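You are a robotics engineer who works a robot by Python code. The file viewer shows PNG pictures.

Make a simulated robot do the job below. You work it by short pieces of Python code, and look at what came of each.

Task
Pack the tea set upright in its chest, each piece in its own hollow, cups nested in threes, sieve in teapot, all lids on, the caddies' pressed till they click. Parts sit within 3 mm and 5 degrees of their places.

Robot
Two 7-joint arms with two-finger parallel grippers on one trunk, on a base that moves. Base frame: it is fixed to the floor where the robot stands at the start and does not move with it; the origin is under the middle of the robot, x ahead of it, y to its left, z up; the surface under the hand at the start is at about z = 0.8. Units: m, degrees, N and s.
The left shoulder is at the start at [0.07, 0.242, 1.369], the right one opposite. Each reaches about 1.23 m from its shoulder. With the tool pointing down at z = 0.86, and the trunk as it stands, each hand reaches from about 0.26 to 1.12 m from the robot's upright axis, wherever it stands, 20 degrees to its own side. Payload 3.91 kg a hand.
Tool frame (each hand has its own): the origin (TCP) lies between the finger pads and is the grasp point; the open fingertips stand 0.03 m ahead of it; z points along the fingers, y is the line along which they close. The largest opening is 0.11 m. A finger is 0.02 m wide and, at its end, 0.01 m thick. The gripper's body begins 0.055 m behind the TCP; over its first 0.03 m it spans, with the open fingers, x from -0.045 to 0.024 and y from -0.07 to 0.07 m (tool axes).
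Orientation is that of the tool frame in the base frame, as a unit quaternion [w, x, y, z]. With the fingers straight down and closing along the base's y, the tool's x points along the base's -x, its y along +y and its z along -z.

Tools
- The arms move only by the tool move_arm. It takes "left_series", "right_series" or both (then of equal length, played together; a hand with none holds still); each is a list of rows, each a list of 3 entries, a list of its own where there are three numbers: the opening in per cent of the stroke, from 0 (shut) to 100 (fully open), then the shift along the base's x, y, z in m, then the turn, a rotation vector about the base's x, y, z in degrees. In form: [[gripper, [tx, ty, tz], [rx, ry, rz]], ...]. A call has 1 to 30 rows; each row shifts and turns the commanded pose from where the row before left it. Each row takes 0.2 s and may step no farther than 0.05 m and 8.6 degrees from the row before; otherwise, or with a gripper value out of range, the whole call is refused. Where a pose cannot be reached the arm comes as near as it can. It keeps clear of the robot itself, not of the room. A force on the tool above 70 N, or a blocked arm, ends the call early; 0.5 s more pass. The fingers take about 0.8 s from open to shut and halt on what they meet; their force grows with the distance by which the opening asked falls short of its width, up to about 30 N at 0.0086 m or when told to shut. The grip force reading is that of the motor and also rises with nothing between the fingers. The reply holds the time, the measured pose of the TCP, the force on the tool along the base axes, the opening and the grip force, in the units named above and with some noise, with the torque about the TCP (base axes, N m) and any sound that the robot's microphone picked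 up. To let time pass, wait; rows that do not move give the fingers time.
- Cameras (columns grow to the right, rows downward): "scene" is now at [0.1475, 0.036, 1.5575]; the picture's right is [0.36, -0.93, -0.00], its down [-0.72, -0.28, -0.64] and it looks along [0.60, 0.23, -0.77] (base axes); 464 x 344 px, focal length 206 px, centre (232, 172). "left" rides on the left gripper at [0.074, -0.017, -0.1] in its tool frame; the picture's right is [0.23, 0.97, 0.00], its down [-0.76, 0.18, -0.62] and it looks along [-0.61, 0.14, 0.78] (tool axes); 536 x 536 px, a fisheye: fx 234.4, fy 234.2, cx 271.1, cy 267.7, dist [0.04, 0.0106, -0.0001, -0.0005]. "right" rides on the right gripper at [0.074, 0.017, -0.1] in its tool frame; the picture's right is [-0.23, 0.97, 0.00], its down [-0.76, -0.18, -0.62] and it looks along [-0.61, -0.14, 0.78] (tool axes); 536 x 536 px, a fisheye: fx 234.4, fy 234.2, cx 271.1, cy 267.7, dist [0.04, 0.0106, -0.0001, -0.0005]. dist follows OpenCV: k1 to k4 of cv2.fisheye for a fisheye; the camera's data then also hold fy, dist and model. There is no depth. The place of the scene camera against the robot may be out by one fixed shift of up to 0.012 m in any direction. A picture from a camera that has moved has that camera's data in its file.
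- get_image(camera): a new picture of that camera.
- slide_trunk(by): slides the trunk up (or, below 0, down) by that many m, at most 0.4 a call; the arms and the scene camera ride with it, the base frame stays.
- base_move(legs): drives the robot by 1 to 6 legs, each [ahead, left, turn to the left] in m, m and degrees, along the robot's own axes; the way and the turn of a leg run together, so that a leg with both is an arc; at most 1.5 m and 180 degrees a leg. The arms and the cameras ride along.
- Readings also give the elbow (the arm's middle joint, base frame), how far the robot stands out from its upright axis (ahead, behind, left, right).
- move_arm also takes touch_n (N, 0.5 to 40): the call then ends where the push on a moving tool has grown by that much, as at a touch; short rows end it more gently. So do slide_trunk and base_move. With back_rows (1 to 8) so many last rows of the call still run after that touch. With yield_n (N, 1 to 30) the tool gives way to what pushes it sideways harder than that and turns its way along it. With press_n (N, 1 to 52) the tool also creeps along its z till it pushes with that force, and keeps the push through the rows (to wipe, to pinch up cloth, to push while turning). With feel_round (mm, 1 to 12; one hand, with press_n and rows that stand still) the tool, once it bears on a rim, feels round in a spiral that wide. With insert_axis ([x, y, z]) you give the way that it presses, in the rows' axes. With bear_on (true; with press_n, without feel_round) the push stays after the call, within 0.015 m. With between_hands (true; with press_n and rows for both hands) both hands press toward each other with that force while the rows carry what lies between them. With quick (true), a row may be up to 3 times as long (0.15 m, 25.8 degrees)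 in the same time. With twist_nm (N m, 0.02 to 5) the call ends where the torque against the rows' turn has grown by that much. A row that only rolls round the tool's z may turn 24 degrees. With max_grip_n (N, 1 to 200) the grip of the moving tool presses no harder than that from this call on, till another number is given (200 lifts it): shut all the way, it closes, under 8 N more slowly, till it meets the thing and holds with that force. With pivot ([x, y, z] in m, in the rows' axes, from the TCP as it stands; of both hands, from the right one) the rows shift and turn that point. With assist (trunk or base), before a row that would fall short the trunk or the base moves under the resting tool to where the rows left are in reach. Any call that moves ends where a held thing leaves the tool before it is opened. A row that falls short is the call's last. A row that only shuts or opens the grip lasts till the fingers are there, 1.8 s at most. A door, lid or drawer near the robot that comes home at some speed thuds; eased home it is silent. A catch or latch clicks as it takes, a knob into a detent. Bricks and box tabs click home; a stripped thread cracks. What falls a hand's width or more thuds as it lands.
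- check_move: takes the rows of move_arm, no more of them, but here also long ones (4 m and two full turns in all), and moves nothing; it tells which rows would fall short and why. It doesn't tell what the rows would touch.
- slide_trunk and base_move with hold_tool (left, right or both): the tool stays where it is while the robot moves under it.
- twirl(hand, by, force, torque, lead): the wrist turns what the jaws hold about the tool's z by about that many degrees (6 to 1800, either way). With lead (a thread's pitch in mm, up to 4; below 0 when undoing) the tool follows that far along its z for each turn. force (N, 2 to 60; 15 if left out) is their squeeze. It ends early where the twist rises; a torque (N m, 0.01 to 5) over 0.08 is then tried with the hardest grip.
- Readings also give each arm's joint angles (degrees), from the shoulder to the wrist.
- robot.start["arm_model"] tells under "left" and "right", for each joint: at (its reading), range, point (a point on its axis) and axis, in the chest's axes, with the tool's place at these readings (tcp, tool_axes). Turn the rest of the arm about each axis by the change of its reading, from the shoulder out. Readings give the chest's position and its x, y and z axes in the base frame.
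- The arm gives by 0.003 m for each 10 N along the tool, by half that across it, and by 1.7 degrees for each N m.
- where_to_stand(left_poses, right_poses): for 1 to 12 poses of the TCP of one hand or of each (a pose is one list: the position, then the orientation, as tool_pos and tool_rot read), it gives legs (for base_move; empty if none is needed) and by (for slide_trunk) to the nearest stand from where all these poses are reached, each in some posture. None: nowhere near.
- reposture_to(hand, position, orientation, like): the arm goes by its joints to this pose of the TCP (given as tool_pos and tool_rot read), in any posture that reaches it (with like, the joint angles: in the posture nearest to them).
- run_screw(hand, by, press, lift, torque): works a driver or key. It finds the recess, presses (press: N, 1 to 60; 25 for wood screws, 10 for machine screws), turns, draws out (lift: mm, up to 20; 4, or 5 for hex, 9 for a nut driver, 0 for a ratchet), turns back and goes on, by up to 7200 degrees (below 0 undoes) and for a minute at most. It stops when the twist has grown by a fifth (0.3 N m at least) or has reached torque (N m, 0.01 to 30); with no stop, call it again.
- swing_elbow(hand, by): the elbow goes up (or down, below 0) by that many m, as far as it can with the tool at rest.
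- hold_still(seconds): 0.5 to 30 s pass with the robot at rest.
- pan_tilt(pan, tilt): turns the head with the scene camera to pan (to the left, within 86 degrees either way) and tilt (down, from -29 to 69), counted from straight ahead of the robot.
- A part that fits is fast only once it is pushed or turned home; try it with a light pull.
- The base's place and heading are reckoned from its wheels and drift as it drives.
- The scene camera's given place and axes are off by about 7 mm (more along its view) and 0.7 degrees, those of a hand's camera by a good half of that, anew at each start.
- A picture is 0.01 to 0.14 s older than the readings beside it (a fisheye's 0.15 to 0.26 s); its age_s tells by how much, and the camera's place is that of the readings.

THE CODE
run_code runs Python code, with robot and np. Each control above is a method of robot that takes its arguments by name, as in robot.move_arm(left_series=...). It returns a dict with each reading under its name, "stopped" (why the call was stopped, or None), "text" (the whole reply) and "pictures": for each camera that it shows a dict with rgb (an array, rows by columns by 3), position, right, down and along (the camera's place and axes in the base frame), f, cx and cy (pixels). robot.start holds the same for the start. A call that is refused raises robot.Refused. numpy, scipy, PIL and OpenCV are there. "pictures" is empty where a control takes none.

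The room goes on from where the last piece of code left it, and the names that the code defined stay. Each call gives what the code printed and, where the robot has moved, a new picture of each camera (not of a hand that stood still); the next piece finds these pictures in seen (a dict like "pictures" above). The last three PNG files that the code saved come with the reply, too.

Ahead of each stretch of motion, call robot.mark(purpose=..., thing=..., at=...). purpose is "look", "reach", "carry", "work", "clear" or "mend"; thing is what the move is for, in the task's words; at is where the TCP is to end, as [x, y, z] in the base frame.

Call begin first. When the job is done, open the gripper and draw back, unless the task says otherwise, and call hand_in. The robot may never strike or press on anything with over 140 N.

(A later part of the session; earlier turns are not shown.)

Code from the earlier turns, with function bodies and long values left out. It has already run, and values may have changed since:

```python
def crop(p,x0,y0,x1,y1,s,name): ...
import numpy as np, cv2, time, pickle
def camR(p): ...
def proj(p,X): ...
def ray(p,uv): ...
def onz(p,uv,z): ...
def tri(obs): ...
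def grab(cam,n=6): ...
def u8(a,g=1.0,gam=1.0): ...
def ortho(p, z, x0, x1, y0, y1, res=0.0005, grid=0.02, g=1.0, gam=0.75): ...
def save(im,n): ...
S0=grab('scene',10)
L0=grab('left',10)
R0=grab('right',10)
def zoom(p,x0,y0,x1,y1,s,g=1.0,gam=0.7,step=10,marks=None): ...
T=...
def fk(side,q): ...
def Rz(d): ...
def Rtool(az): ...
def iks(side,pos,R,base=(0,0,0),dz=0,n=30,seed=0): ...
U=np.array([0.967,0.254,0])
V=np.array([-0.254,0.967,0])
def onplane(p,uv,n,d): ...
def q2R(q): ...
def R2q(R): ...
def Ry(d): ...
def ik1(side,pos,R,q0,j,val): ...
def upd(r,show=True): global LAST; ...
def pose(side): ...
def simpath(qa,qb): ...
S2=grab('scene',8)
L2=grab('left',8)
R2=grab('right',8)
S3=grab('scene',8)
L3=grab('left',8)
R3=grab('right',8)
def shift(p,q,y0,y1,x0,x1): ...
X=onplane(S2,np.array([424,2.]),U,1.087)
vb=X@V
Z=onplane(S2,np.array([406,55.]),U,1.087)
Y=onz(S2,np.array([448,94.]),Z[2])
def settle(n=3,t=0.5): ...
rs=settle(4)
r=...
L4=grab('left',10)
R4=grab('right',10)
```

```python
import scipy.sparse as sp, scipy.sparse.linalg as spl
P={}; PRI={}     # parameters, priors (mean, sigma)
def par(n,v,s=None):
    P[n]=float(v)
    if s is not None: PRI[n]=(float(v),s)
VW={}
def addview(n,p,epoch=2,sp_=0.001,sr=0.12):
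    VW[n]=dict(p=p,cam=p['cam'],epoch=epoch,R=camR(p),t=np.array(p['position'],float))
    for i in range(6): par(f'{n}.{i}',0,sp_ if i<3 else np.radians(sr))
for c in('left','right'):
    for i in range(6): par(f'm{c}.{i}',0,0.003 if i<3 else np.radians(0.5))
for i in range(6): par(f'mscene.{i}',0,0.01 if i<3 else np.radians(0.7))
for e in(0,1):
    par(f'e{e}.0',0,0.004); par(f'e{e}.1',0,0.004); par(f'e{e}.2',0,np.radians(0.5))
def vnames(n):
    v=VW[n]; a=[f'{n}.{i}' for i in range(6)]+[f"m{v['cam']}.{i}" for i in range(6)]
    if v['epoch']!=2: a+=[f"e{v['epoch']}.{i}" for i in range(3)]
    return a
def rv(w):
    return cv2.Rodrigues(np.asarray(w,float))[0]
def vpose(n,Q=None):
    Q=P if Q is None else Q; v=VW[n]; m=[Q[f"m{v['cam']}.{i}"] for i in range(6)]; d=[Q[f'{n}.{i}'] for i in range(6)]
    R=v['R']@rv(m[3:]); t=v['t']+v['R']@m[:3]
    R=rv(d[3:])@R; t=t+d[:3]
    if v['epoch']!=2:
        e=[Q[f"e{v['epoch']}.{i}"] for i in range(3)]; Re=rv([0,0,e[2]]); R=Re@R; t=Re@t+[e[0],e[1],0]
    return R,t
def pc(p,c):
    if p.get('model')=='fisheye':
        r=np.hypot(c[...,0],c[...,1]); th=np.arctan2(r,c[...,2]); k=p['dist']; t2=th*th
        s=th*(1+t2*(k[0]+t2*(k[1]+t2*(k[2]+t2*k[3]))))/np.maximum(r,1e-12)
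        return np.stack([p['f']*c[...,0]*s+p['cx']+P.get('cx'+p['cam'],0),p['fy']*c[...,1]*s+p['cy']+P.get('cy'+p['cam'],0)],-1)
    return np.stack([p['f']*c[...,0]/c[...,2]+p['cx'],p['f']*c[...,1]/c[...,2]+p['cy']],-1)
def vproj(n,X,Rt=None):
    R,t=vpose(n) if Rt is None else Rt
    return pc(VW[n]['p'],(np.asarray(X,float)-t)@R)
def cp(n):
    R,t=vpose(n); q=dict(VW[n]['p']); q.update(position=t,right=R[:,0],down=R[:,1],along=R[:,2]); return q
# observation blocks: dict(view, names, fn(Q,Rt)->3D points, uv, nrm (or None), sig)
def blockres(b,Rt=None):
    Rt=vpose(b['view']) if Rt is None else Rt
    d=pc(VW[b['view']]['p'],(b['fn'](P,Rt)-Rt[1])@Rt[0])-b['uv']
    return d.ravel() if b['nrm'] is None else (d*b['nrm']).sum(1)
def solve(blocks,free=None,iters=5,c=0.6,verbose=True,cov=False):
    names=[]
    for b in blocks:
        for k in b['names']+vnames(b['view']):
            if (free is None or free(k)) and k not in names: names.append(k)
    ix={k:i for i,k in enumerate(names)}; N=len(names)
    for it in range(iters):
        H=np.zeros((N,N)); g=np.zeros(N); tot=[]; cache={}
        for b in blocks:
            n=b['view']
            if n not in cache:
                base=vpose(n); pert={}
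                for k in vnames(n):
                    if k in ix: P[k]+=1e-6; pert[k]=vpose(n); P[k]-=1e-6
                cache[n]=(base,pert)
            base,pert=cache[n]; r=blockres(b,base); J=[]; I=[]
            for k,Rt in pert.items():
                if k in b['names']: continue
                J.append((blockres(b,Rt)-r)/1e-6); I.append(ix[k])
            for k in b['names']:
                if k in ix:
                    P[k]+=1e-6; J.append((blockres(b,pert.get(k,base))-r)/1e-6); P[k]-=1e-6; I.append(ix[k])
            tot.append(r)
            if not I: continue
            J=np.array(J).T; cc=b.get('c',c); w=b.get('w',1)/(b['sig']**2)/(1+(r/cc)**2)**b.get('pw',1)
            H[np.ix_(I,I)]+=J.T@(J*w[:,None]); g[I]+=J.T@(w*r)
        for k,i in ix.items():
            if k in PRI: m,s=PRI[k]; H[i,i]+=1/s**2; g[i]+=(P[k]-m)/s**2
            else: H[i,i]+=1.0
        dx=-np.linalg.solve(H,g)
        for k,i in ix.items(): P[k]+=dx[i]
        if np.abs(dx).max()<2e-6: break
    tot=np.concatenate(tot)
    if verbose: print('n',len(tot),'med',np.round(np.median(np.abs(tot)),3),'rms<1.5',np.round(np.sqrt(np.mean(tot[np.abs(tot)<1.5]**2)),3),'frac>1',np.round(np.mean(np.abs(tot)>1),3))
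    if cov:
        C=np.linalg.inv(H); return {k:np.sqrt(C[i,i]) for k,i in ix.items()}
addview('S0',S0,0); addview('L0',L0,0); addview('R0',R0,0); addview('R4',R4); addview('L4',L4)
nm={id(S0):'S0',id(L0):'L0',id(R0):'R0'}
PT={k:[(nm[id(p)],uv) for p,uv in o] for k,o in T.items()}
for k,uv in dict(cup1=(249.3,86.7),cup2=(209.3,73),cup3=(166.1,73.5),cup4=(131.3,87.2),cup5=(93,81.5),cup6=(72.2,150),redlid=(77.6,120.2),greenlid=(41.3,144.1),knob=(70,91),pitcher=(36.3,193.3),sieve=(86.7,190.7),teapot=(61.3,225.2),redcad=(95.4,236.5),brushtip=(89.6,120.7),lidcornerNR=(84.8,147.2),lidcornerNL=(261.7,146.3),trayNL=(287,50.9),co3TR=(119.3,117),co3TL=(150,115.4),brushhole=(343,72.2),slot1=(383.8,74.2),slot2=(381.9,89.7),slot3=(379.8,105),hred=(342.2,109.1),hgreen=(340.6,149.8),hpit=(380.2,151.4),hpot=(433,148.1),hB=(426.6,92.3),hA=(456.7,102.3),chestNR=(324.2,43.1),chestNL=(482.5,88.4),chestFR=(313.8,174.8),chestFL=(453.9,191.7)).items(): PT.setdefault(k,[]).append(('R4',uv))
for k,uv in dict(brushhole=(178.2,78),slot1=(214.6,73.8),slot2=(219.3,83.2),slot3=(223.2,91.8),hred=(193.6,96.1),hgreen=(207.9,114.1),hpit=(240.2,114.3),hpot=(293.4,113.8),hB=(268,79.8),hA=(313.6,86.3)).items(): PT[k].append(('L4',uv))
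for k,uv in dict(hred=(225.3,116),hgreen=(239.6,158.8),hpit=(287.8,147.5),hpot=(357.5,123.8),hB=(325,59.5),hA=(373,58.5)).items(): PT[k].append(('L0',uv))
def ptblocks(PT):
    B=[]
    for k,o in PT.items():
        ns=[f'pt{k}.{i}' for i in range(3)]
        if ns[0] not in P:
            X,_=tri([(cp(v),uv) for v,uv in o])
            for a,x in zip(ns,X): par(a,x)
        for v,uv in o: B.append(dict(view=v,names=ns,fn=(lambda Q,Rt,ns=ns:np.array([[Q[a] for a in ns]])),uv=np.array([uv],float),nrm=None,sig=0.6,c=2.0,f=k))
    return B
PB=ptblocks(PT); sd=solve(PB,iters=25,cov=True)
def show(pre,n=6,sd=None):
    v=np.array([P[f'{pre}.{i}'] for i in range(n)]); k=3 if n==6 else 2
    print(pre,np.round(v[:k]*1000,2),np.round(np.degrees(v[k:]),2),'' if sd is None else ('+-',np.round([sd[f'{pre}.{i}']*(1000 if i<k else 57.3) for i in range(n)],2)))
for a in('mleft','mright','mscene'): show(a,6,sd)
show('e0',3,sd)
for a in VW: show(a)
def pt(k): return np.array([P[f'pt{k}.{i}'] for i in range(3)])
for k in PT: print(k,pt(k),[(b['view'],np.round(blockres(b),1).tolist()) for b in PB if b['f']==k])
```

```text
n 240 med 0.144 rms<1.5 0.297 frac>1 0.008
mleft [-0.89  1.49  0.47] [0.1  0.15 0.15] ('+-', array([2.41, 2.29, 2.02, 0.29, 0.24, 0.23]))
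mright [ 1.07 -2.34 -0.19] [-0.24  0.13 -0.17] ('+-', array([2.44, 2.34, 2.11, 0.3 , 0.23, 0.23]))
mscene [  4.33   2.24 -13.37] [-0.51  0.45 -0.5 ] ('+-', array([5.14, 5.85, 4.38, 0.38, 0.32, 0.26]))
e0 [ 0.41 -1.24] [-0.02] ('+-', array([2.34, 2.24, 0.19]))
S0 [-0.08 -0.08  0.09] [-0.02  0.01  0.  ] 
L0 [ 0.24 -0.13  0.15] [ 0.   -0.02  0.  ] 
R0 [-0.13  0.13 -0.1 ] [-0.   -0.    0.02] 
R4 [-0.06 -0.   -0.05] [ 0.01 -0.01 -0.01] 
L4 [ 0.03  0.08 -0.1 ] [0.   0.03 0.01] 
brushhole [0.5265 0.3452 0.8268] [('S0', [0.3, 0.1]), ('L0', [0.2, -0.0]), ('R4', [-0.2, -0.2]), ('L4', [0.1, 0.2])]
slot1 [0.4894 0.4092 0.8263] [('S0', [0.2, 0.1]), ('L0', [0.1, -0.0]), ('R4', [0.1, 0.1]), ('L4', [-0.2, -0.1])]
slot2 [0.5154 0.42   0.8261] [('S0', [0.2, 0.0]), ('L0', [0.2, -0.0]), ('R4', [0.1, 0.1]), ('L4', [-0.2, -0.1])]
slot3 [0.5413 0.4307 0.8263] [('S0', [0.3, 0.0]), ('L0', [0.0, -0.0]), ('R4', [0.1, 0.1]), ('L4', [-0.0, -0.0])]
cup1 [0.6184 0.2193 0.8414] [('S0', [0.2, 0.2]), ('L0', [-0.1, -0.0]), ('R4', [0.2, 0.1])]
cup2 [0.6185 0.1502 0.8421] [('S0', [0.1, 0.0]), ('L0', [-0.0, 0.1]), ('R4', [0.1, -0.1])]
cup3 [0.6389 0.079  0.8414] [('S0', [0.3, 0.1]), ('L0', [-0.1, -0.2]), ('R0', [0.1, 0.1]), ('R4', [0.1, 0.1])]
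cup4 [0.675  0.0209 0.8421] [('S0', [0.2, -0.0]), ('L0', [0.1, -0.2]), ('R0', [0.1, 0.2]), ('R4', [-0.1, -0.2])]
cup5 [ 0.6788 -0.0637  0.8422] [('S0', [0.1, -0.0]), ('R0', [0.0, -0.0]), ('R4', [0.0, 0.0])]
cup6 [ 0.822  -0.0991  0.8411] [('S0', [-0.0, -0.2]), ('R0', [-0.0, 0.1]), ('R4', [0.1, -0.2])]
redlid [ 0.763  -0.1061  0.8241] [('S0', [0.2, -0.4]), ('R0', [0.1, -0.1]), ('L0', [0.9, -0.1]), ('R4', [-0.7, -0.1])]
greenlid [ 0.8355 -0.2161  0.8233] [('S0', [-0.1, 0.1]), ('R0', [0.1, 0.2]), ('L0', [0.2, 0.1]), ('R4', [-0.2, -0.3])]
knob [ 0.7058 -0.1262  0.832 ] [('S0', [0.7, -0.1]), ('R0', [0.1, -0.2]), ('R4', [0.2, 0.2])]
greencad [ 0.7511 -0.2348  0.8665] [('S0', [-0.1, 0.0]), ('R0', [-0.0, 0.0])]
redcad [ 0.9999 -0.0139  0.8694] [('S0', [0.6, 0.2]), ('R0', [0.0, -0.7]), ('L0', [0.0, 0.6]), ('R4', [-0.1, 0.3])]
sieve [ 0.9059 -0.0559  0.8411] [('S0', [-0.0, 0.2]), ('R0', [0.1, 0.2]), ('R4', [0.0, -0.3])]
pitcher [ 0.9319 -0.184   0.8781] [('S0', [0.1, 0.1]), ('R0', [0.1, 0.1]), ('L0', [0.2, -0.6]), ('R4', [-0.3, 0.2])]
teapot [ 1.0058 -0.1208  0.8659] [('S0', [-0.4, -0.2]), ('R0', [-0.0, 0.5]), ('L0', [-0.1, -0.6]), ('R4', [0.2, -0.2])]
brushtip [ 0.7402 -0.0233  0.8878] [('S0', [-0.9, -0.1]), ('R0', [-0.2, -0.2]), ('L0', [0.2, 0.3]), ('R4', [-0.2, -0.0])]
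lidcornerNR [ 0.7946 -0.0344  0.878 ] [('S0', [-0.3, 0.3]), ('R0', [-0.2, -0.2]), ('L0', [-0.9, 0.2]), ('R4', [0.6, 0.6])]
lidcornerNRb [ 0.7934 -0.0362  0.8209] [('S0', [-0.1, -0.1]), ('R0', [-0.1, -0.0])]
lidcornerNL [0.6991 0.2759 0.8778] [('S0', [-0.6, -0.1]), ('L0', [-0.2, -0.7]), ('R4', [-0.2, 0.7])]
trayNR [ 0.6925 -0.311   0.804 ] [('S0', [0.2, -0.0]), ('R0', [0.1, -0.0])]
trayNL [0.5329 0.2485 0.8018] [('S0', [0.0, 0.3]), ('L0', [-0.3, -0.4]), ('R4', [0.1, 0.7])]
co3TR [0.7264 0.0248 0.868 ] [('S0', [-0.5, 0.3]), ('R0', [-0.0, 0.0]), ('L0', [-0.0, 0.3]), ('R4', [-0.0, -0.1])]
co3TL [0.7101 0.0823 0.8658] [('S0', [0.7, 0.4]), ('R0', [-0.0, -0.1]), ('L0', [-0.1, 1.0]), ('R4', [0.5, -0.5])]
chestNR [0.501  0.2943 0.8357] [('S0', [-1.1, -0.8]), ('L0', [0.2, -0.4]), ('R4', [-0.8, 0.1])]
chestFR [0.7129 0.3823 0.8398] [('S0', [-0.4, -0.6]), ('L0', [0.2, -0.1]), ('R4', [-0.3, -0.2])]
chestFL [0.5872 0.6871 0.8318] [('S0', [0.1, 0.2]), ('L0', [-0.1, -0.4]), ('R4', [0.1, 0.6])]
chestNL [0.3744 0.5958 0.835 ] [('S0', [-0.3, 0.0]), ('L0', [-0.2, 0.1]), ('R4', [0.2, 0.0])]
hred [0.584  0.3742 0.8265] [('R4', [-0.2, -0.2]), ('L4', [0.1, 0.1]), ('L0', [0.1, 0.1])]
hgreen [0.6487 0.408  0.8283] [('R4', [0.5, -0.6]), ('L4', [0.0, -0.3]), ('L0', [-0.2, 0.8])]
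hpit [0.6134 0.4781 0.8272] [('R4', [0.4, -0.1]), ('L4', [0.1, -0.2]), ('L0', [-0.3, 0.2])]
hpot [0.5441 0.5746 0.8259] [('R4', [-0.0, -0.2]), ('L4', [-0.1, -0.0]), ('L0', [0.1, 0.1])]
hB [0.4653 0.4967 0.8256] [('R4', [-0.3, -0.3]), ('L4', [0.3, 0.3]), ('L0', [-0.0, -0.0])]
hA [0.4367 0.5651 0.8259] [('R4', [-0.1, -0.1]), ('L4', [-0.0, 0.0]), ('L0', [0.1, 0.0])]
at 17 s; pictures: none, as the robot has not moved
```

```python
from scipy.ndimage import gaussian_filter1d
FE={}
def circ(name,xn,yn,zn,rn,n=48,**kw):
    def fn(Q,t): return np.stack([Q[xn]+Q[rn]*np.cos(t),Q[yn]+Q[rn]*np.sin(t),np.full(len(t),Q[zn])],-1)
    FE[name]=dict(names=[xn,yn,zn,rn],fn=fn,t=np.arange(n)*2*np.pi/n,kind='circ',**kw)
def rect(name,xn,yn,zn,an,ln,wn,nl=14,nw=3,m=0.85,mw=0.3,**kw):
    # t in [0,4): side index + fraction ; long axis at azimuth an ; counter-clockwise
    def fn(Q,t):
        s=np.floor(t).astype(int); f=(t-s)*2-1; L=Q[ln]/2; W=Q[wn]/2
        a=np.choose(s,[f*L,0*f+L,-f*L,0*f-L]); b=np.choose(s,[0*f-W,f*W,0*f+W,-f*W]); c,sn=np.cos(Q[an]),np.sin(Q[an])
        return np.stack([Q[xn]+a*c-b*sn,Q[yn]+a*sn+b*c,np.full(len(t),Q[zn])],-1)
    tl=0.5+0.5*np.linspace(-m,m,nl); tw=0.5+0.5*np.linspace(-mw,mw,nw)
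    FE[name]=dict(names=[xn,yn,zn,an,ln,wn],fn=fn,t=np.r_[tl,1+tw,2+tl,3+tw],kind='rect',**kw)
def samp(img,uv):
    return cv2.remap(img,uv[...,0].astype(np.float32),uv[...,1].astype(np.float32),cv2.INTER_CUBIC,borderMode=cv2.BORDER_REPLICATE)
def validmask(n):
    v=VW[n]
    if 'mask' not in v:
        im=v['p']['rgb']; H,W=im.shape[:2]; m=np.ones((H,W),np.uint8)
        if v['cam']!='scene':
            yy,xx=np.mgrid[:H,:W]; m[np.hypot(xx-271.1,yy-267.7)>268]=0
            lim=(327-(xx-110)*0.125) if v['cam']=='right' else (275+(xx-110)*0.15)
            m[yy>lim-6]=0
            blue=(im[...,2]>im[...,0]*1.22+2)&(im[...,2]>im[...,1]*1.04)&(yy>185)
            m[cv2.dilate(blue.astype(np.uint8),np.ones((7,7),np.uint8))>0]=0
            m[:3]=0; m[:,:3]=0; m[:,-3:]=0
        v['mask']=m
    return v['mask']
def edges(n,X,X2,Xo,w=2.0,dirv=None,thr=2.5,keep=None):
    """X curve points, X2 a little farther along, Xo a little to the outer side"""
    Rt=vpose(n); img=VW[n]['p']['rgb']; u=vproj(n,X,Rt); tg=vproj(n,X2,Rt)-u; tg/=np.linalg.norm(tg,axis=1,keepdims=True)+1e-12
    nr=np.stack([tg[:,1],-tg[:,0]],1); nr*=np.sign(((vproj(n,Xo,Rt)-u)*nr).sum(1)+1e-15)[:,None]
    s=np.arange(-w-1.5,w+1.51,0.125)
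    pr=sum(samp(img,u[:,None]+nr[:,None]*s[None,:,None]+tg[:,None]*o) for o in(-0.8,0,0.8))/3
    g=gaussian_filter1d(pr,4,axis=1,order=1,mode='nearest')/0.125
    e=np.linalg.norm(g,axis=2) if dirv is None else g@(np.array(dirv,float)/np.linalg.norm(dirv))
    pk=(e[:,1:-1]>e[:,:-2])&(e[:,1:-1]>=e[:,2:])&(np.abs(s[1:-1])<=w)[None]
    sc=np.where(pk,e[:,1:-1]*np.exp(-0.5*(s[1:-1]/w)**2)[None],-1); j=sc.argmax(1)+1; i=np.arange(len(u))
    a,b,c=e[i,j-1],e[i,j],e[i,j+1]; off=s[j]+0.125*np.clip(0.5*(a-c)/(a-2*b+c-1e-12),-1,1)
    ok=(sc.max(1)>0)&(b>thr); M=validmask(n); ui=np.round(u).astype(int)
    ok&=(ui[:,0]>=0)&(ui[:,1]>=0)&(ui[:,0]<M.shape[1])&(ui[:,1]<M.shape[0]); ui=np.clip(ui,0,[M.shape[1]-1,M.shape[0]-1]); ok&=M[ui[:,1],ui[:,0]]>0
    if keep is not None: ok&=keep
    return ok,u+nr*off[:,None],nr,b
def fblock(n,f,w=2.0,minpts=6):
    F=FE[f]; t=F['t']; X=F['fn'](P,t); X2=F['fn'](P,t+1e-3); d=X2-X; d/=np.linalg.norm(d,axis=1,keepdims=True)
    out=np.stack([d[:,1],-d[:,0],0*d[:,0]],1); Xo=X+out*1e-3; Rt=vpose(n); keep=np.ones(len(t),bool)
    ray_=Rt[1]-X; dist=np.linalg.norm(ray_,axis=1); ray_/=dist[:,None]
    if F.get('maxd') and dist.mean()>F['maxd']: return None
    if 'wall' in F:   # (dr,dz) of the adjoining lower edge: skip points where both edges nearly merge
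        dr,dz=F['wall']; u=vproj(n,X,Rt); tg=vproj(n,X2,Rt)-u; tg/=np.linalg.norm(tg,axis=1,keepdims=True); nr=np.stack([tg[:,1],-tg[:,0]],1); nr*=np.sign(((vproj(n,Xo,Rt)-u)*nr).sum(1))[:,None]
        sep=((vproj(n,X+out*dr+[0,0,dz],Rt)-u)*nr).sum(1)
        if F.get('hole'): keep&=~((sep<-0.2)&(sep>-3.0))
        else: keep&=(sep<0.15)|(sep>F.get('both',1e9))
    if 'vis' in F: keep&=F['vis'](n,X,out,ray_)
    ok,uv,nr,st=edges(n,X,X2,Xo,w,F.get('dirv'),F.get('thr',2.5),keep)
    if ok.sum()<minpts: return None
    tt=t[ok]
    return dict(view=n,names=F['names'],fn=(lambda Q,Rt,tt=tt,F=F:F['fn'](Q,tt)),uv=uv[ok],nrm=nr[ok],sig=F.get('sig',0.5),c=0.35,f=f)
def overlay(n,feats,box,s,blocks=None,**kw):
    im=zoom(VW[n]['p'],*box,s,**kw)
    for f in feats:
        F=FE[f]; t=np.linspace(0,2*np.pi,40,endpoint=False) if F['kind']=='circ' else np.linspace(0,3.999,64)
        for u,v in vproj(n,F['fn'](P,t)):
            if abs(u)<3000 and abs(v)<3000: cv2.circle(im,(int((u-box[0])*s*16),int((v-box[1])*s*16)),16,(0,255,255),-1,cv2.LINE_AA,4)
    for b in blocks or []:
        if b['view']==n:
            for u,v in b['uv']: cv2.circle(im,(int((u-box[0])*s*16),int((v-box[1])*s*16)),16,(255,0,255),-1,cv2.LINE_AA,4)
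    return im
par('zfoam',0.8262); par('zwall',0.836); par('zcup',0.8417); par('rcup',0.0275); par('achest',np.radians(112.6))
for k,r_ in dict(hred=0.0205,hgreen=0.0293,hpit=0.0345,hpot=0.0405,hB=0.0237,hA=0.0237,brushhole=0.0078).items():
    par(k+'.x',pt(k)[0]); par(k+'.y',pt(k)[1]); par(k+'.r',r_)
    circ(k,k+'.x',k+'.y','zfoam',k+'.r',n=20 if k=='brushhole' else 56,dirv=(1,1,0.3),wall=(0,-0.02),hole=True,thr=3)
par('slotL',0.063); par('slotW',0.0085)
for k in('slot1','slot2','slot3'):
    par(k+'.x',pt(k)[0]); par(k+'.y',pt(k)[1]); rect(k,k+'.x',k+'.y','zfoam','achest','slotL','slotW',dirv=(1,1,0.3),vis=lambda n,X,o,r:np.full(len(X),VW[n]['cam']=='right' or n in('L0',)))
for i in range(1,7):
    k=f'cup{i}'; par(k+'.x',pt(k)[0]); par(k+'.y',pt(k)[1]); circ(k,k+'.x',k+'.y','zcup','rcup',dirv=(-0.5,-1,-1),wall=(-0.009,-0.04),thr=8)
for k,r_,wall,dv in[('redlid',0.0205,(0,-0.02),None),('greenlid',0.03,(0,-0.02),None),('sieve',0.028,(-0.012,-0.04),(-1,-1,-1)),('pitcher',0.031,(0,-0.05),(-1,-1,-1)),('redcad',0.0165,(0.002,-0.012),(-1,-1,-1)),('greencad',0.0265,(0.002,-0.012),(-1,-1,-1))]:
    X=pt(k); par(k+'.x',X[0]); par(k+'.y',X[1]); par(k+'.z',X[2]); par(k+'.r',r_); circ(k,k+'.x',k+'.y',k+'.z',k+'.r',dirv=dv,wall=wall,thr=4)
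addview('R2',R2,1); addview('R3',R3,1); addview('L2',L2,1); addview('L3',L3,1)
save(overlay('R4',FE,(300,35,500,200),6.4),'a.png')
save(overlay('R0',FE,(150,10,430,310),3.6),'b.png')
save(overlay('R3',FE,(230,10,480,270),4),'c.png')
```

```text
at 17 s; pictures: a.png, b.png, c.png
```

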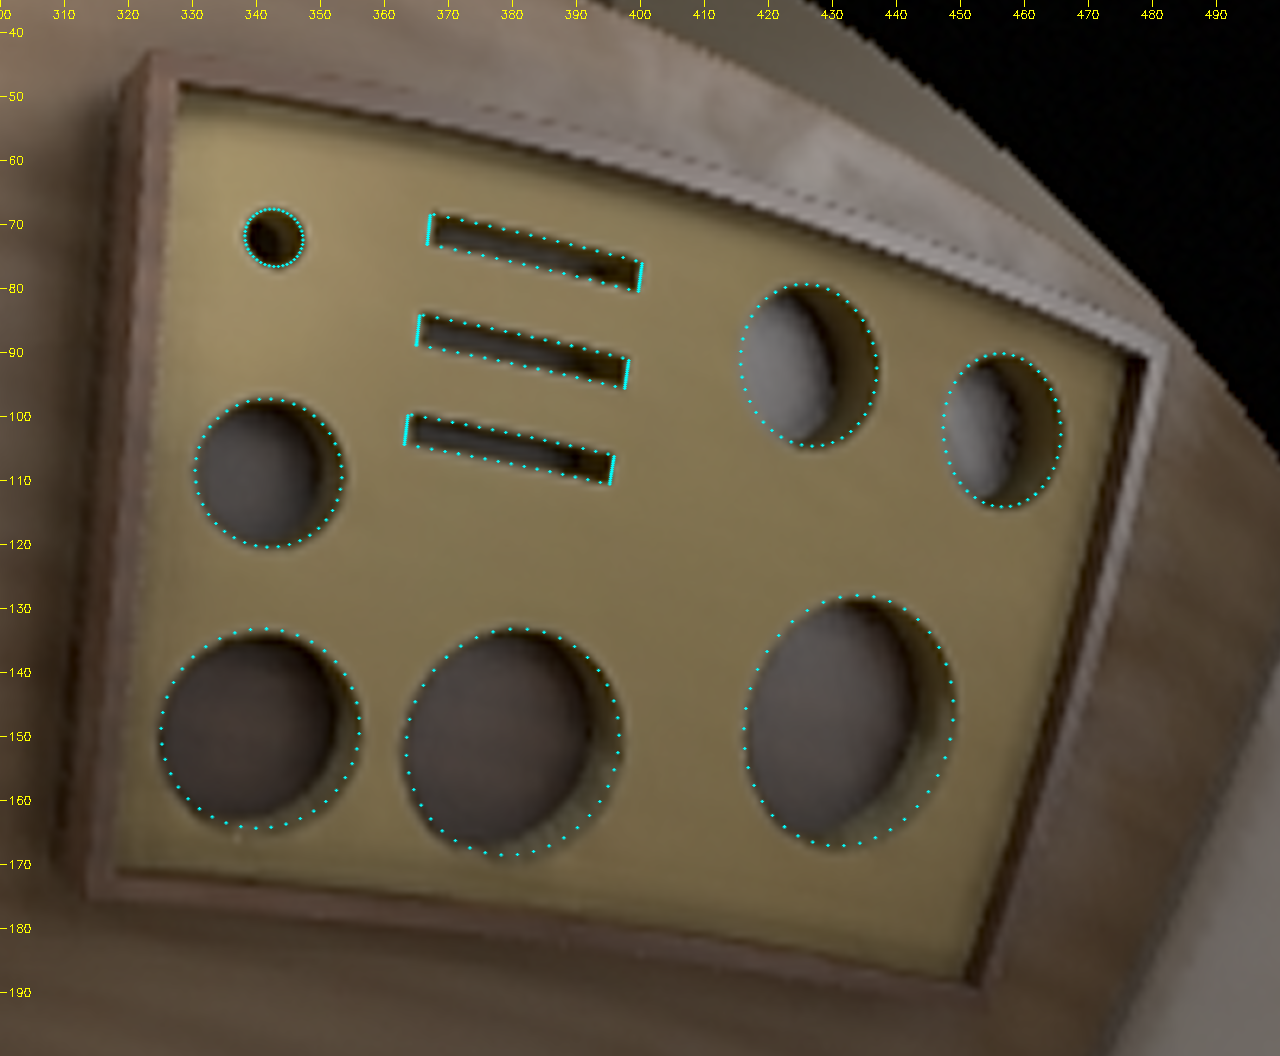

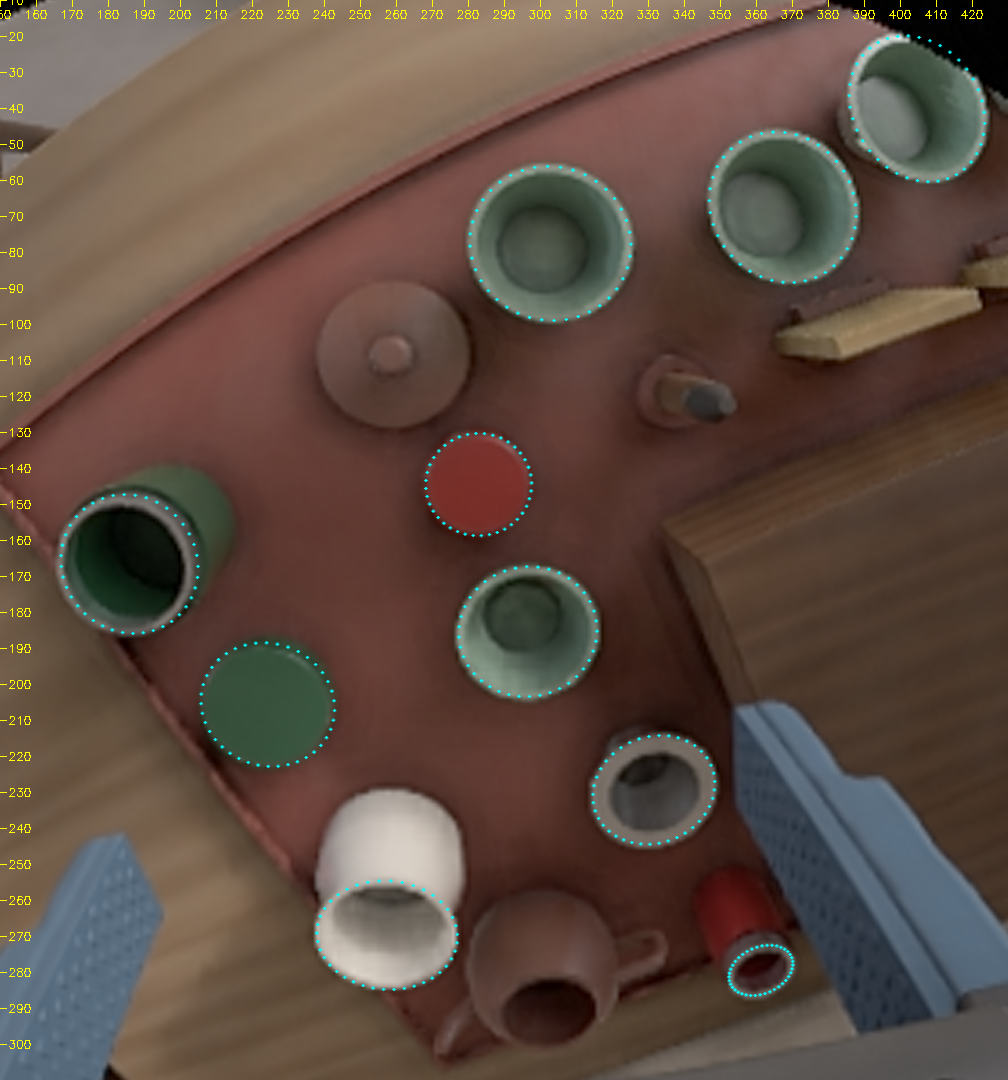

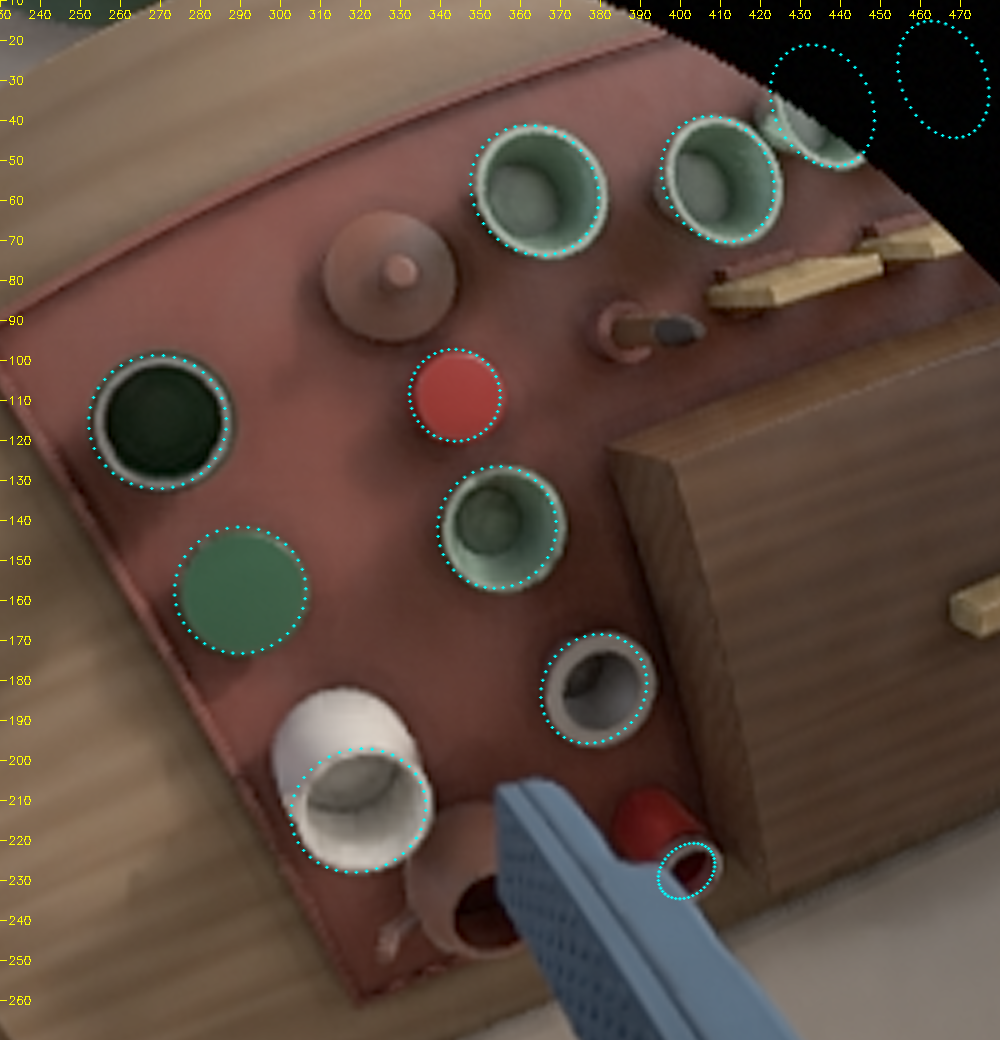

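```python
CHEST=['hred','hgreen','hpit','hpot','hB','hA','brushhole','slot1','slot2','slot3']
CUPS=[f'cup{i}' for i in range(1,7)]
VF={'L0':CHEST+CUPS[:4],'R0':CUPS[2:]+['redlid','greenlid','sieve','pitcher','redcad','greencad'],
    'R2':CUPS[3:]+['redlid','greenlid','sieve','pitcher','greencad'],'R3':CUPS[3:]+['redlid','greenlid','sieve','pitcher','greencad'],
    'R4':CHEST+CUPS+['redlid','greenlid','pitcher','redcad'],'L4':CHEST,'L2':CUPS[:5],'L3':CUPS[:5]}
BL={}
def refresh(views,w):
    for n in views: BL[n]=[b for b in (fblock(n,f,w) for f in VF[n]) if b]
def allblocks(): return [b for n in BL for b in BL[n]]
for w in(3.5,2.5,1.5):
    refresh(['R2','R3','L2','L3'],w); solve([b for n in('R2','R3','L2','L3') for b in BL[n]],free=lambda k:k.split('.')[0] in('R2','R3','L2','L3','e1'),iters=4)
for w in(1.5,1.2,1.2):
    refresh(VF,w); sd=solve(allblocks(),iters=5,cov=True)
def report(sd):
    for a in('mleft','mright'): show(a,6,sd)
    show('e0',3,sd); show('e1',3,sd)
    for a in BL: show(a)
    print({k:(round(P[k]*1000,2),round(sd[k]*1000,2)) for k in sd if k.split('.')[0] not in list(VW)+['mleft','mright','e0','e1']})
report(sd)
save(np.hstack([zoom(R4,110,225,215,345,5.5),zoom(R4,340,195,460,315,5.5)]),'a.png')
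```

```text
n 668 med 0.303 rms<1.5 0.496 frac>1 0.069
n 676 med 0.322 rms<1.5 0.48 frac>1 0.033
n 670 med 0.31 rms<1.5 0.479 frac>1 0.045
n 2386 med 0.092 rms<1.5 0.164 frac>1 0.001
n 2404 med 0.092 rms<1.5 0.167 frac>1 0.0
n 2405 med 0.092 rms<1.5 0.168 frac>1 0.0
mleft [-0.62  1.31  0.96] [0.09 0.28 0.13] ('+-', array([2.06, 1.7 , 1.32, 0.11, 0.15, 0.09]))
mright [ 0.92 -0.26  0.71] [-0.03  0.14 -0.24] ('+-', array([2.2 , 1.93, 1.61, 0.13, 0.15, 0.14]))
e0 [ 1.18 -1.2 ] [-0.08] ('+-', array([1.82, 1.65, 0.12]))
e1 [ 1.38 -1.5 ] [-0.17] ('+-', array([1.86, 2.06, 0.12]))
R2 [ 0.12 -0.08  0.5 ] [ 0.05 -0.05  0.02] 
R3 [-0.29 -0.29  0.37] [-0.04  0.05  0.03] 
L2 [ 0.62  1.59 -0.15] [ 0.05 -0.01  0.04] 
L3 [-0.37 -1.31 -0.13] [-0.09  0.02 -0.04] 
L0 [ 0.06 -0.1  -0.07] [ 0.03  0.02 -0.02] 
R0 [ 0.02  0.02 -0.02] [-0.01  0.02  0.03] 
R4 [-0.1   0.48 -0.93] [ 0.   -0.02 -0.07] 
L4 [-0.06 -0.31  0.43] [0.02 0.   0.  ] 
{'cup5.x': (np.float64(680.15), np.float64(2.33)), 'cup5.y': (np.float64(-64.96), np.float64(2.89)), 'zcup': (np.float64(841.96), np.float64(1.72)), 'rcup': (np.float64(28.27), np.float64(0.13)), 'cup6.x': (np.float64(823.98), np.float64(2.79)), 'cup6.y': (np.float64(-100.57), np.float64(3.23)), 'redlid.x': (np.float64(764.79), np.float64(2.62)), 'redlid.y': (np.float64(-107.68), np.float64(3.15)), 'redlid.z': (np.float64(821.27), np.float64(1.85)), 'redlid.r': (np.float64(20.16), np.float64(0.17)), 'greenlid.x': (np.float64(838.22), np.float64(3.02)), 'greenlid.y': (np.float64(-219.48), np.float64(3.63)), 'greenlid.z': (np.float64(821.84), np.float64(1.92)), 'greenlid.r': (np.float64(29.3), np.float64(0.23)), 'sieve.x': (np.float64(907.77), np.float64(3.06)), 'sieve.y': (np.float64(-57.32), np.float64(3.3)), 'sieve.z': (np.float64(841.44), np.float64(1.95)),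 'sieve.r': (np.float64(28.93), np.float64(0.2)), 'pitcher.x': (np.float64(933.84), np.float64(3.27)), 'pitcher.y': (np.float64(-186.01), np.float64(3.7)), 'pitcher.z': (np.float64(875.74), np.float64(1.76)), 'pitcher.r': (np.float64(31.37), np.float64(0.25)), 'cup4.x': (np.float64(676.25), np.float64(2.2)), 'cup4.y': (np.float64(20.04), np.float64(2.68)), 'cup1.x': (np.float64(619.14), np.float64(1.88)), 'cup1.y': (np.float64(219.35), np.float64(2.25)), 'cup2.x': (np.float64(619.47), np.float64(1.93)), 'cup2.y': (np.float64(149.9), np.float64(2.34)), 'cup3.x': (np.float64(639.57), np.float64(2.05)), 'cup3.y': (np.float64(78.57), np.float64(2.49)), 'hred.x': (np.float64(585.12), np.float64(1.78)), 'hred.y': (np.float64(374.56), np.float64(2.19)), 'zfoam': (np.float64(826.77), np.float64(1.85)), 'hred.r': (np.float64(20.74), np.float64(0.14)), 'hgreen.x': (np.float64(651.42), np.float64(2.0)), 'hgreen.y': (np.float64(408.62), np.float64(2.3)), 'hgreen.r': (np.float64(29.88), np.float64(0.18)), 'hpit.x': (np.float64(615.69), np.float64(1.92)), 'hpit.y': (np.float64(478.81), np.float64(2.34)), 'hpit.r': (np.float64(35.93), np.float64(0.2)), 'hpot.x': (np.float64(545.7), np.float64(1.83)), 'hpot.y': (np.float64(575.8), np.float64(2.47)), 'hpot.r': (np.float64(40.86), np.float64(0.22)), 'hB.x': (np.float64(466.54), np.float64(1.59)), 'hB.y': (np.float64(497.21), np.float64(2.24)), 'hB.r': (np.float64(24.06), np.float64(0.14)), 'hA.x': (np.float64(437.93), np.float64(1.63)), 'hA.y': (np.float64(565.72), np.float64(2.37)), 'hA.r': (np.float64(24.0), np.float64(0.14)), 'brushhole.x': (np.float64(527.42), np.float64(1.64)), 'brushhole.y': (np.float64(345.5), np.float64(2.13)), 'brushhole.r': (np.float64(7.68), np.float64(0.16)), 'slot1.x': (np.float64(490.03), np.float64(1.57)),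 'slot1.y': (np.float64(409.27), np.float64(2.14)), 'achest': (np.float64(1965.18), np.float64(5.49)), 'slotL': (np.float64(60.87), np.float64(0.41)), 'slotW': (np.float64(8.29), np.float64(0.15)), 'slot2.x': (np.float64(516.01), np.float64(1.63)), 'slot2.y': (np.float64(420.1), np.float64(2.17)), 'slot3.x': (np.float64(541.92), np.float64(1.69)), 'slot3.y': (np.float64(431.0), np.float64(2.21)), 'redcad.x': (np.float64(1003.33), np.float64(3.37)), 'redcad.y': (np.float64(-14.94), np.float64(3.4)), 'redcad.z': (np.float64(868.92), np.float64(1.93)), 'redcad.r': (np.float64(17.09), np.float64(0.5)), 'greencad.x': (np.float64(752.83), np.float64(130.55)), 'greencad.y': (np.float64(-237.97), np.float64(387.78)), 'greencad.z': (np.float64(868.04), np.float64(908.95)), 'greencad.r': (np.float64(26.22), np.float64(80.06))}
at 17 s; pictures: a.png
```

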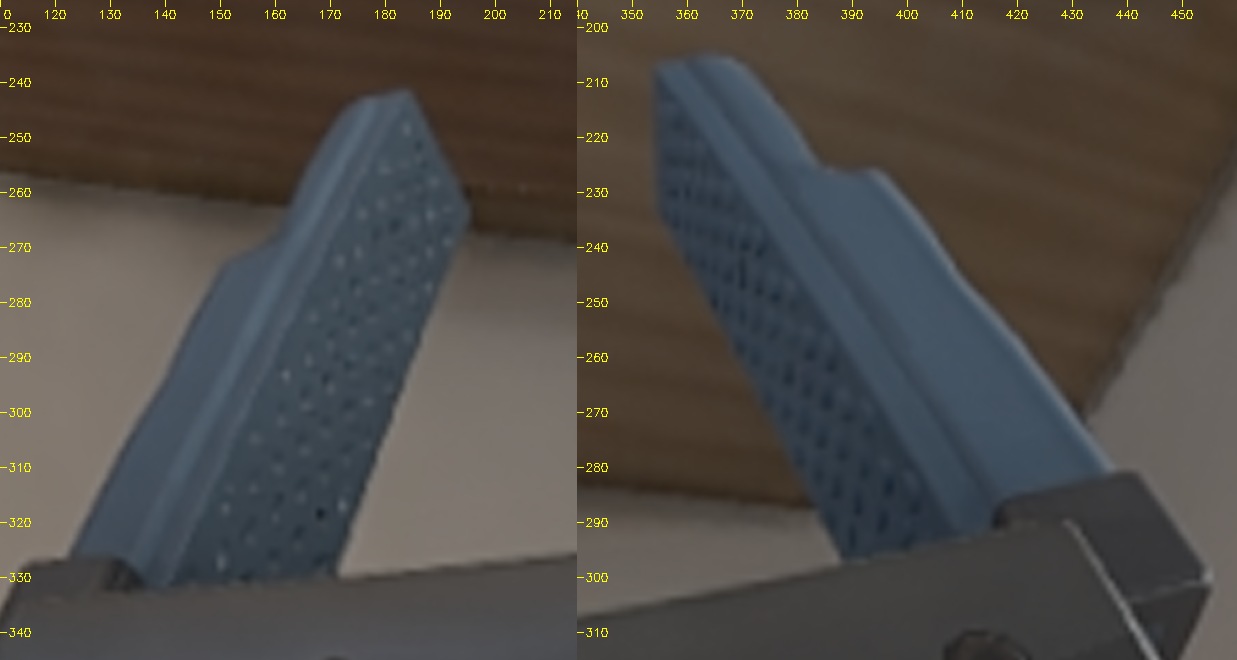

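```python
al=np.array([-0.6071,-0.1416,0.7819]); al/=np.linalg.norm(al); rt=np.array([al[1],-al[0],0]); rt/=np.linalg.norm(rt); dn=np.cross(al,rt)
RTC=np.stack([rt,dn,al],1); TTC=np.array([0.074,0.01725,-0.1]); print(RTC)
def toolcam(Q=None,nom=False):
    Q=P if Q is None else Q; m=np.zeros(6) if nom else np.array([Q[f'mright.{i}'] for i in range(6)])
    return RTC@rv(m[3:]),TTC+RTC@m[:3]
def tpic(p,nom=False):
    R,t=toolcam(nom=nom); q=dict(p); q.update(position=t,right=R[:,0],down=R[:,1],along=R[:,2]); return q
for nom in(True,False):
    q=tpic(R4,nom); print('nominal' if nom else 'fitted',q['position'])
    for uv,y in[((184.5,241.3),-.055),((195.8,264),-.055),((141,332),-.055),((171.5,330),-.055),((353.8,206.3),.055),((354.3,233),.055),((407,292),.055),((388.3,297.5),.055)]:
        print(uv,onplane(q,np.array(uv,float),np.array([0,1.,0]),y)*1000)
    for uv in[(175,243),(160,268.5),(151,273),(124,326),(368,205.3),(383.5,225),(395,226),(437,280)]:
        print('   outer',uv,onplane(q,np.array(uv,float),np.array([1.,0,0]),0.01)*1000)
```

```text
[[-0.2271 -0.7615 -0.6071]
 [ 0.9739 -0.1776 -0.1416]
 [ 0.     -0.6234  0.7819]]
nominal [ 0.074   0.0173 -0.1   ]
(184.5, 241.3) [ 11.5446 -55.      24.3655]
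(195.8, 264) [ -7.3474 -55.      24.0409]
(141, 332) [ 11.1743 -55.     -47.1834]
(171.5, 330) [ -7.5384 -55.     -31.8789]
(353.8, 206.3) [ 7.3284 55.     32.5552]
(354.3, 233) [-13.5451  55.      34.1109]
(407, 292) [  5.9001  55.     -42.5667]
(388.3, 297.5) [-13.0911  55.     -27.4581]
   outer (175, 243) [ 10.     -64.7456  28.487 ]
   outer (160, 268.5) [ 10.     -65.1002   0.8768]
   outer (151, 273) [ 10.     -70.7106  -1.8049]
   outer (124, 326) [ 10.     -69.684  -41.6784]
   outer (368, 205.3) [10.     62.0325 25.5347]
   outer (383.5, 225) [10.     61.7521  0.7953]
   outer (395, 226) [10.     67.1193 -1.9358]
   outer (437, 280) [ 10.      67.1104 -43.5408]
fitted [ 0.0736  0.0181 -0.0993]
(184.5, 241.3) [  9.8222 -55.      26.7839]
(195.8, 264) [ -9.4444 -55.      26.6065]
(141, 332) [  9.4123 -55.     -45.7455]
(171.5, 330) [ -9.6776 -55.     -30.1403]
(353.8, 206.3) [ 8.8621 55.     29.629 ]
(354.3, 233) [-11.2175  55.      30.8002]
(407, 292) [  7.617   55.     -43.5267]
(388.3, 297.5) [-10.6489  55.     -29.0103]
   outer (175, 243) [ 10.     -62.6053  27.3828]
   outer (160, 268.5) [ 10.     -62.94     0.1542]
   outer (151, 273) [ 10.     -68.4383  -2.5352]
   outer (124, 326) [ 10.     -67.4145 -41.8438]
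   outer (368, 205.3) [10.     62.8854 25.7488]
   outer (383.5, 225) [10.     62.6312  1.1208]
   outer (395, 226) [10.     67.9995 -1.5544]
   outer (437, 280) [ 10.      68.0353 -42.9974]
at 17 s; pictures: none, as the robot has not moved
```

```python
par('f.hw',0.01,0.0004); par('f.hwo',0.01,0.0006); par('f.z',0.029,0.001); par('f.d',0,0.0006); par('f.t1',0.008,0.002); par('f.t2',0.013,0.002); par('f.hw2',0.01,0.0006)
MR=[f'mright.{i}' for i in range(6)]
def t2w(Q,Rt,X):
    R,t=toolcam(Q); return ((X-t)@R)@Rt[0].T+Rt[1]
def toolpose(n):
    Rt=vpose(n); R,t=toolcam(); Rw=Rt[0]@R.T; return Rt[1]-Rw@t,Rw
def fingerblocks(n,op,w=1.5,which=('far','tip','out1','out2')):
    B=[]; Rt=vpose(n); v=VW[n]; old=validmask(n); v['mask']=np.ones_like(old)
    for sg in(-1,1):
        D={'far':(lambda Q,t,sg=sg:np.stack([0*t-Q['f.hw'],0*t+sg*(op/2+Q['f.d']),t],1),np.linspace(-0.022,0.024,12),[-1,0,0],['f.hw','f.d']),
           'tip':(lambda Q,t,sg=sg:np.stack([t,0*t+sg*(op/2+Q['f.d']),0*t+Q['f.z']],1),np.linspace(-0.007,0.007,8),[0,0,1],['f.z','f.d']),
           'out1':(lambda Q,t,sg=sg:np.stack([0*t+Q['f.hwo'],0*t+sg*(op/2+Q['f.t1']),t],1),np.linspace(0.005,0.021,7),[0,sg,0],['f.hwo','f.t1']),
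           'out2':(lambda Q,t,sg=sg:np.stack([0*t+Q['f.hw2'],0*t+sg*(op/2+Q['f.t2']),t],1),np.linspace(-0.036,-0.006,10),[0,sg,0],['f.hw2','f.t2'])}
        for k in which:
            fn,t,o,ns=D[k]
            if k in('far','tip') and sg>0 and op/2<0.03: continue
            X=fn(P,t); ok,uv,nr,st=edges(n,t2w(P,Rt,X),t2w(P,Rt,fn(P,t+1e-4)),t2w(P,Rt,X+np.array(o)*1e-4),w,(1,0,-1),2.0)
            if ok.sum()>=4: B.append(dict(view=n,names=ns+MR,fn=(lambda Q,Rt,fn=fn,tt=t[ok]:t2w(Q,Rt,fn(Q,tt))),uv=uv[ok],nrm=nr[ok],sig=0.6,c=0.4,f='fing'+k+str(sg)))
    v['mask']=old; return B
FB={}
for k in('greencad.z',): PRI[k]=(0.868,0.002)
for w in(3,1.5,1.5):
    for n in('R4','R3','R0'): FB[n]=fingerblocks(n,0.110,w)
    sd=solve(allblocks()+[b for n in FB for b in FB[n]],iters=4,cov=True)
for a in('mleft','mright'): show(a,6,sd)
print({k:(round(P[k]*1000,2),round(sd[k]*1000,2)) for k in sd if k.startswith('f.') or k in('zfoam','zcup','rcup')})
print([(b['f'],np.round(np.median(blockres(b)),2)) for b in FB['R4']])
save(overlay('R4',[],(110,195,460,345),3.7,FB['R4']),'a.png')
save(zoom(R4,85,95,275,150,6.8),'b.png')
save(zoom(L2,150,40,440,220,4.4),'c.png')
```

```text
n 2625 med 0.095 rms<1.5 0.175 frac>1 0.001
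n 2625 med 0.095 rms<1.5 0.18 frac>1 0.002
n 2625 med 0.095 rms<1.5 0.18 frac>1 0.002
mleft [0.08 1.57 1.22] [0.09 0.23 0.15] ('+-', array([1.57, 1.28, 1.26, 0.11, 0.12, 0.09]))
mright [ 1.43 -0.88  0.74] [-0.01  0.16 -0.1 ] ('+-', array([0.34, 0.64, 1.1 , 0.11, 0.12, 0.07]))
{'zcup': (np.float64(842.26), np.float64(1.41)), 'rcup': (np.float64(28.23), np.float64(0.09)), 'zfoam': (np.float64(826.97), np.float64(1.55)), 'f.hw': (np.float64(9.58), np.float64(0.32)), 'f.d': (np.float64(0.14), np.float64(0.4)), 'f.z': (np.float64(28.89), np.float64(0.9)), 'f.hwo': (np.float64(9.5), np.float64(0.39)), 'f.t1': (np.float64(9.71), np.float64(0.56)), 'f.hw2': (np.float64(9.61), np.float64(0.37)), 'f.t2': (np.float64(14.26), np.float64(0.58))}
[('fingfar-1', np.float64(0.1)), ('fingtip-1', np.float64(-0.02)), ('fingout1-1', np.float64(0.05)), ('fingout2-1', np.float64(0.02)), ('fingfar1', np.float64(0.09)), ('fingtip1', np.float64(-0.02)), ('fingout11', np.float64(-0.12)), ('fingout21', np.float64(-0.12))]
at 17 s; pictures: a.png, b.png, c.png
```

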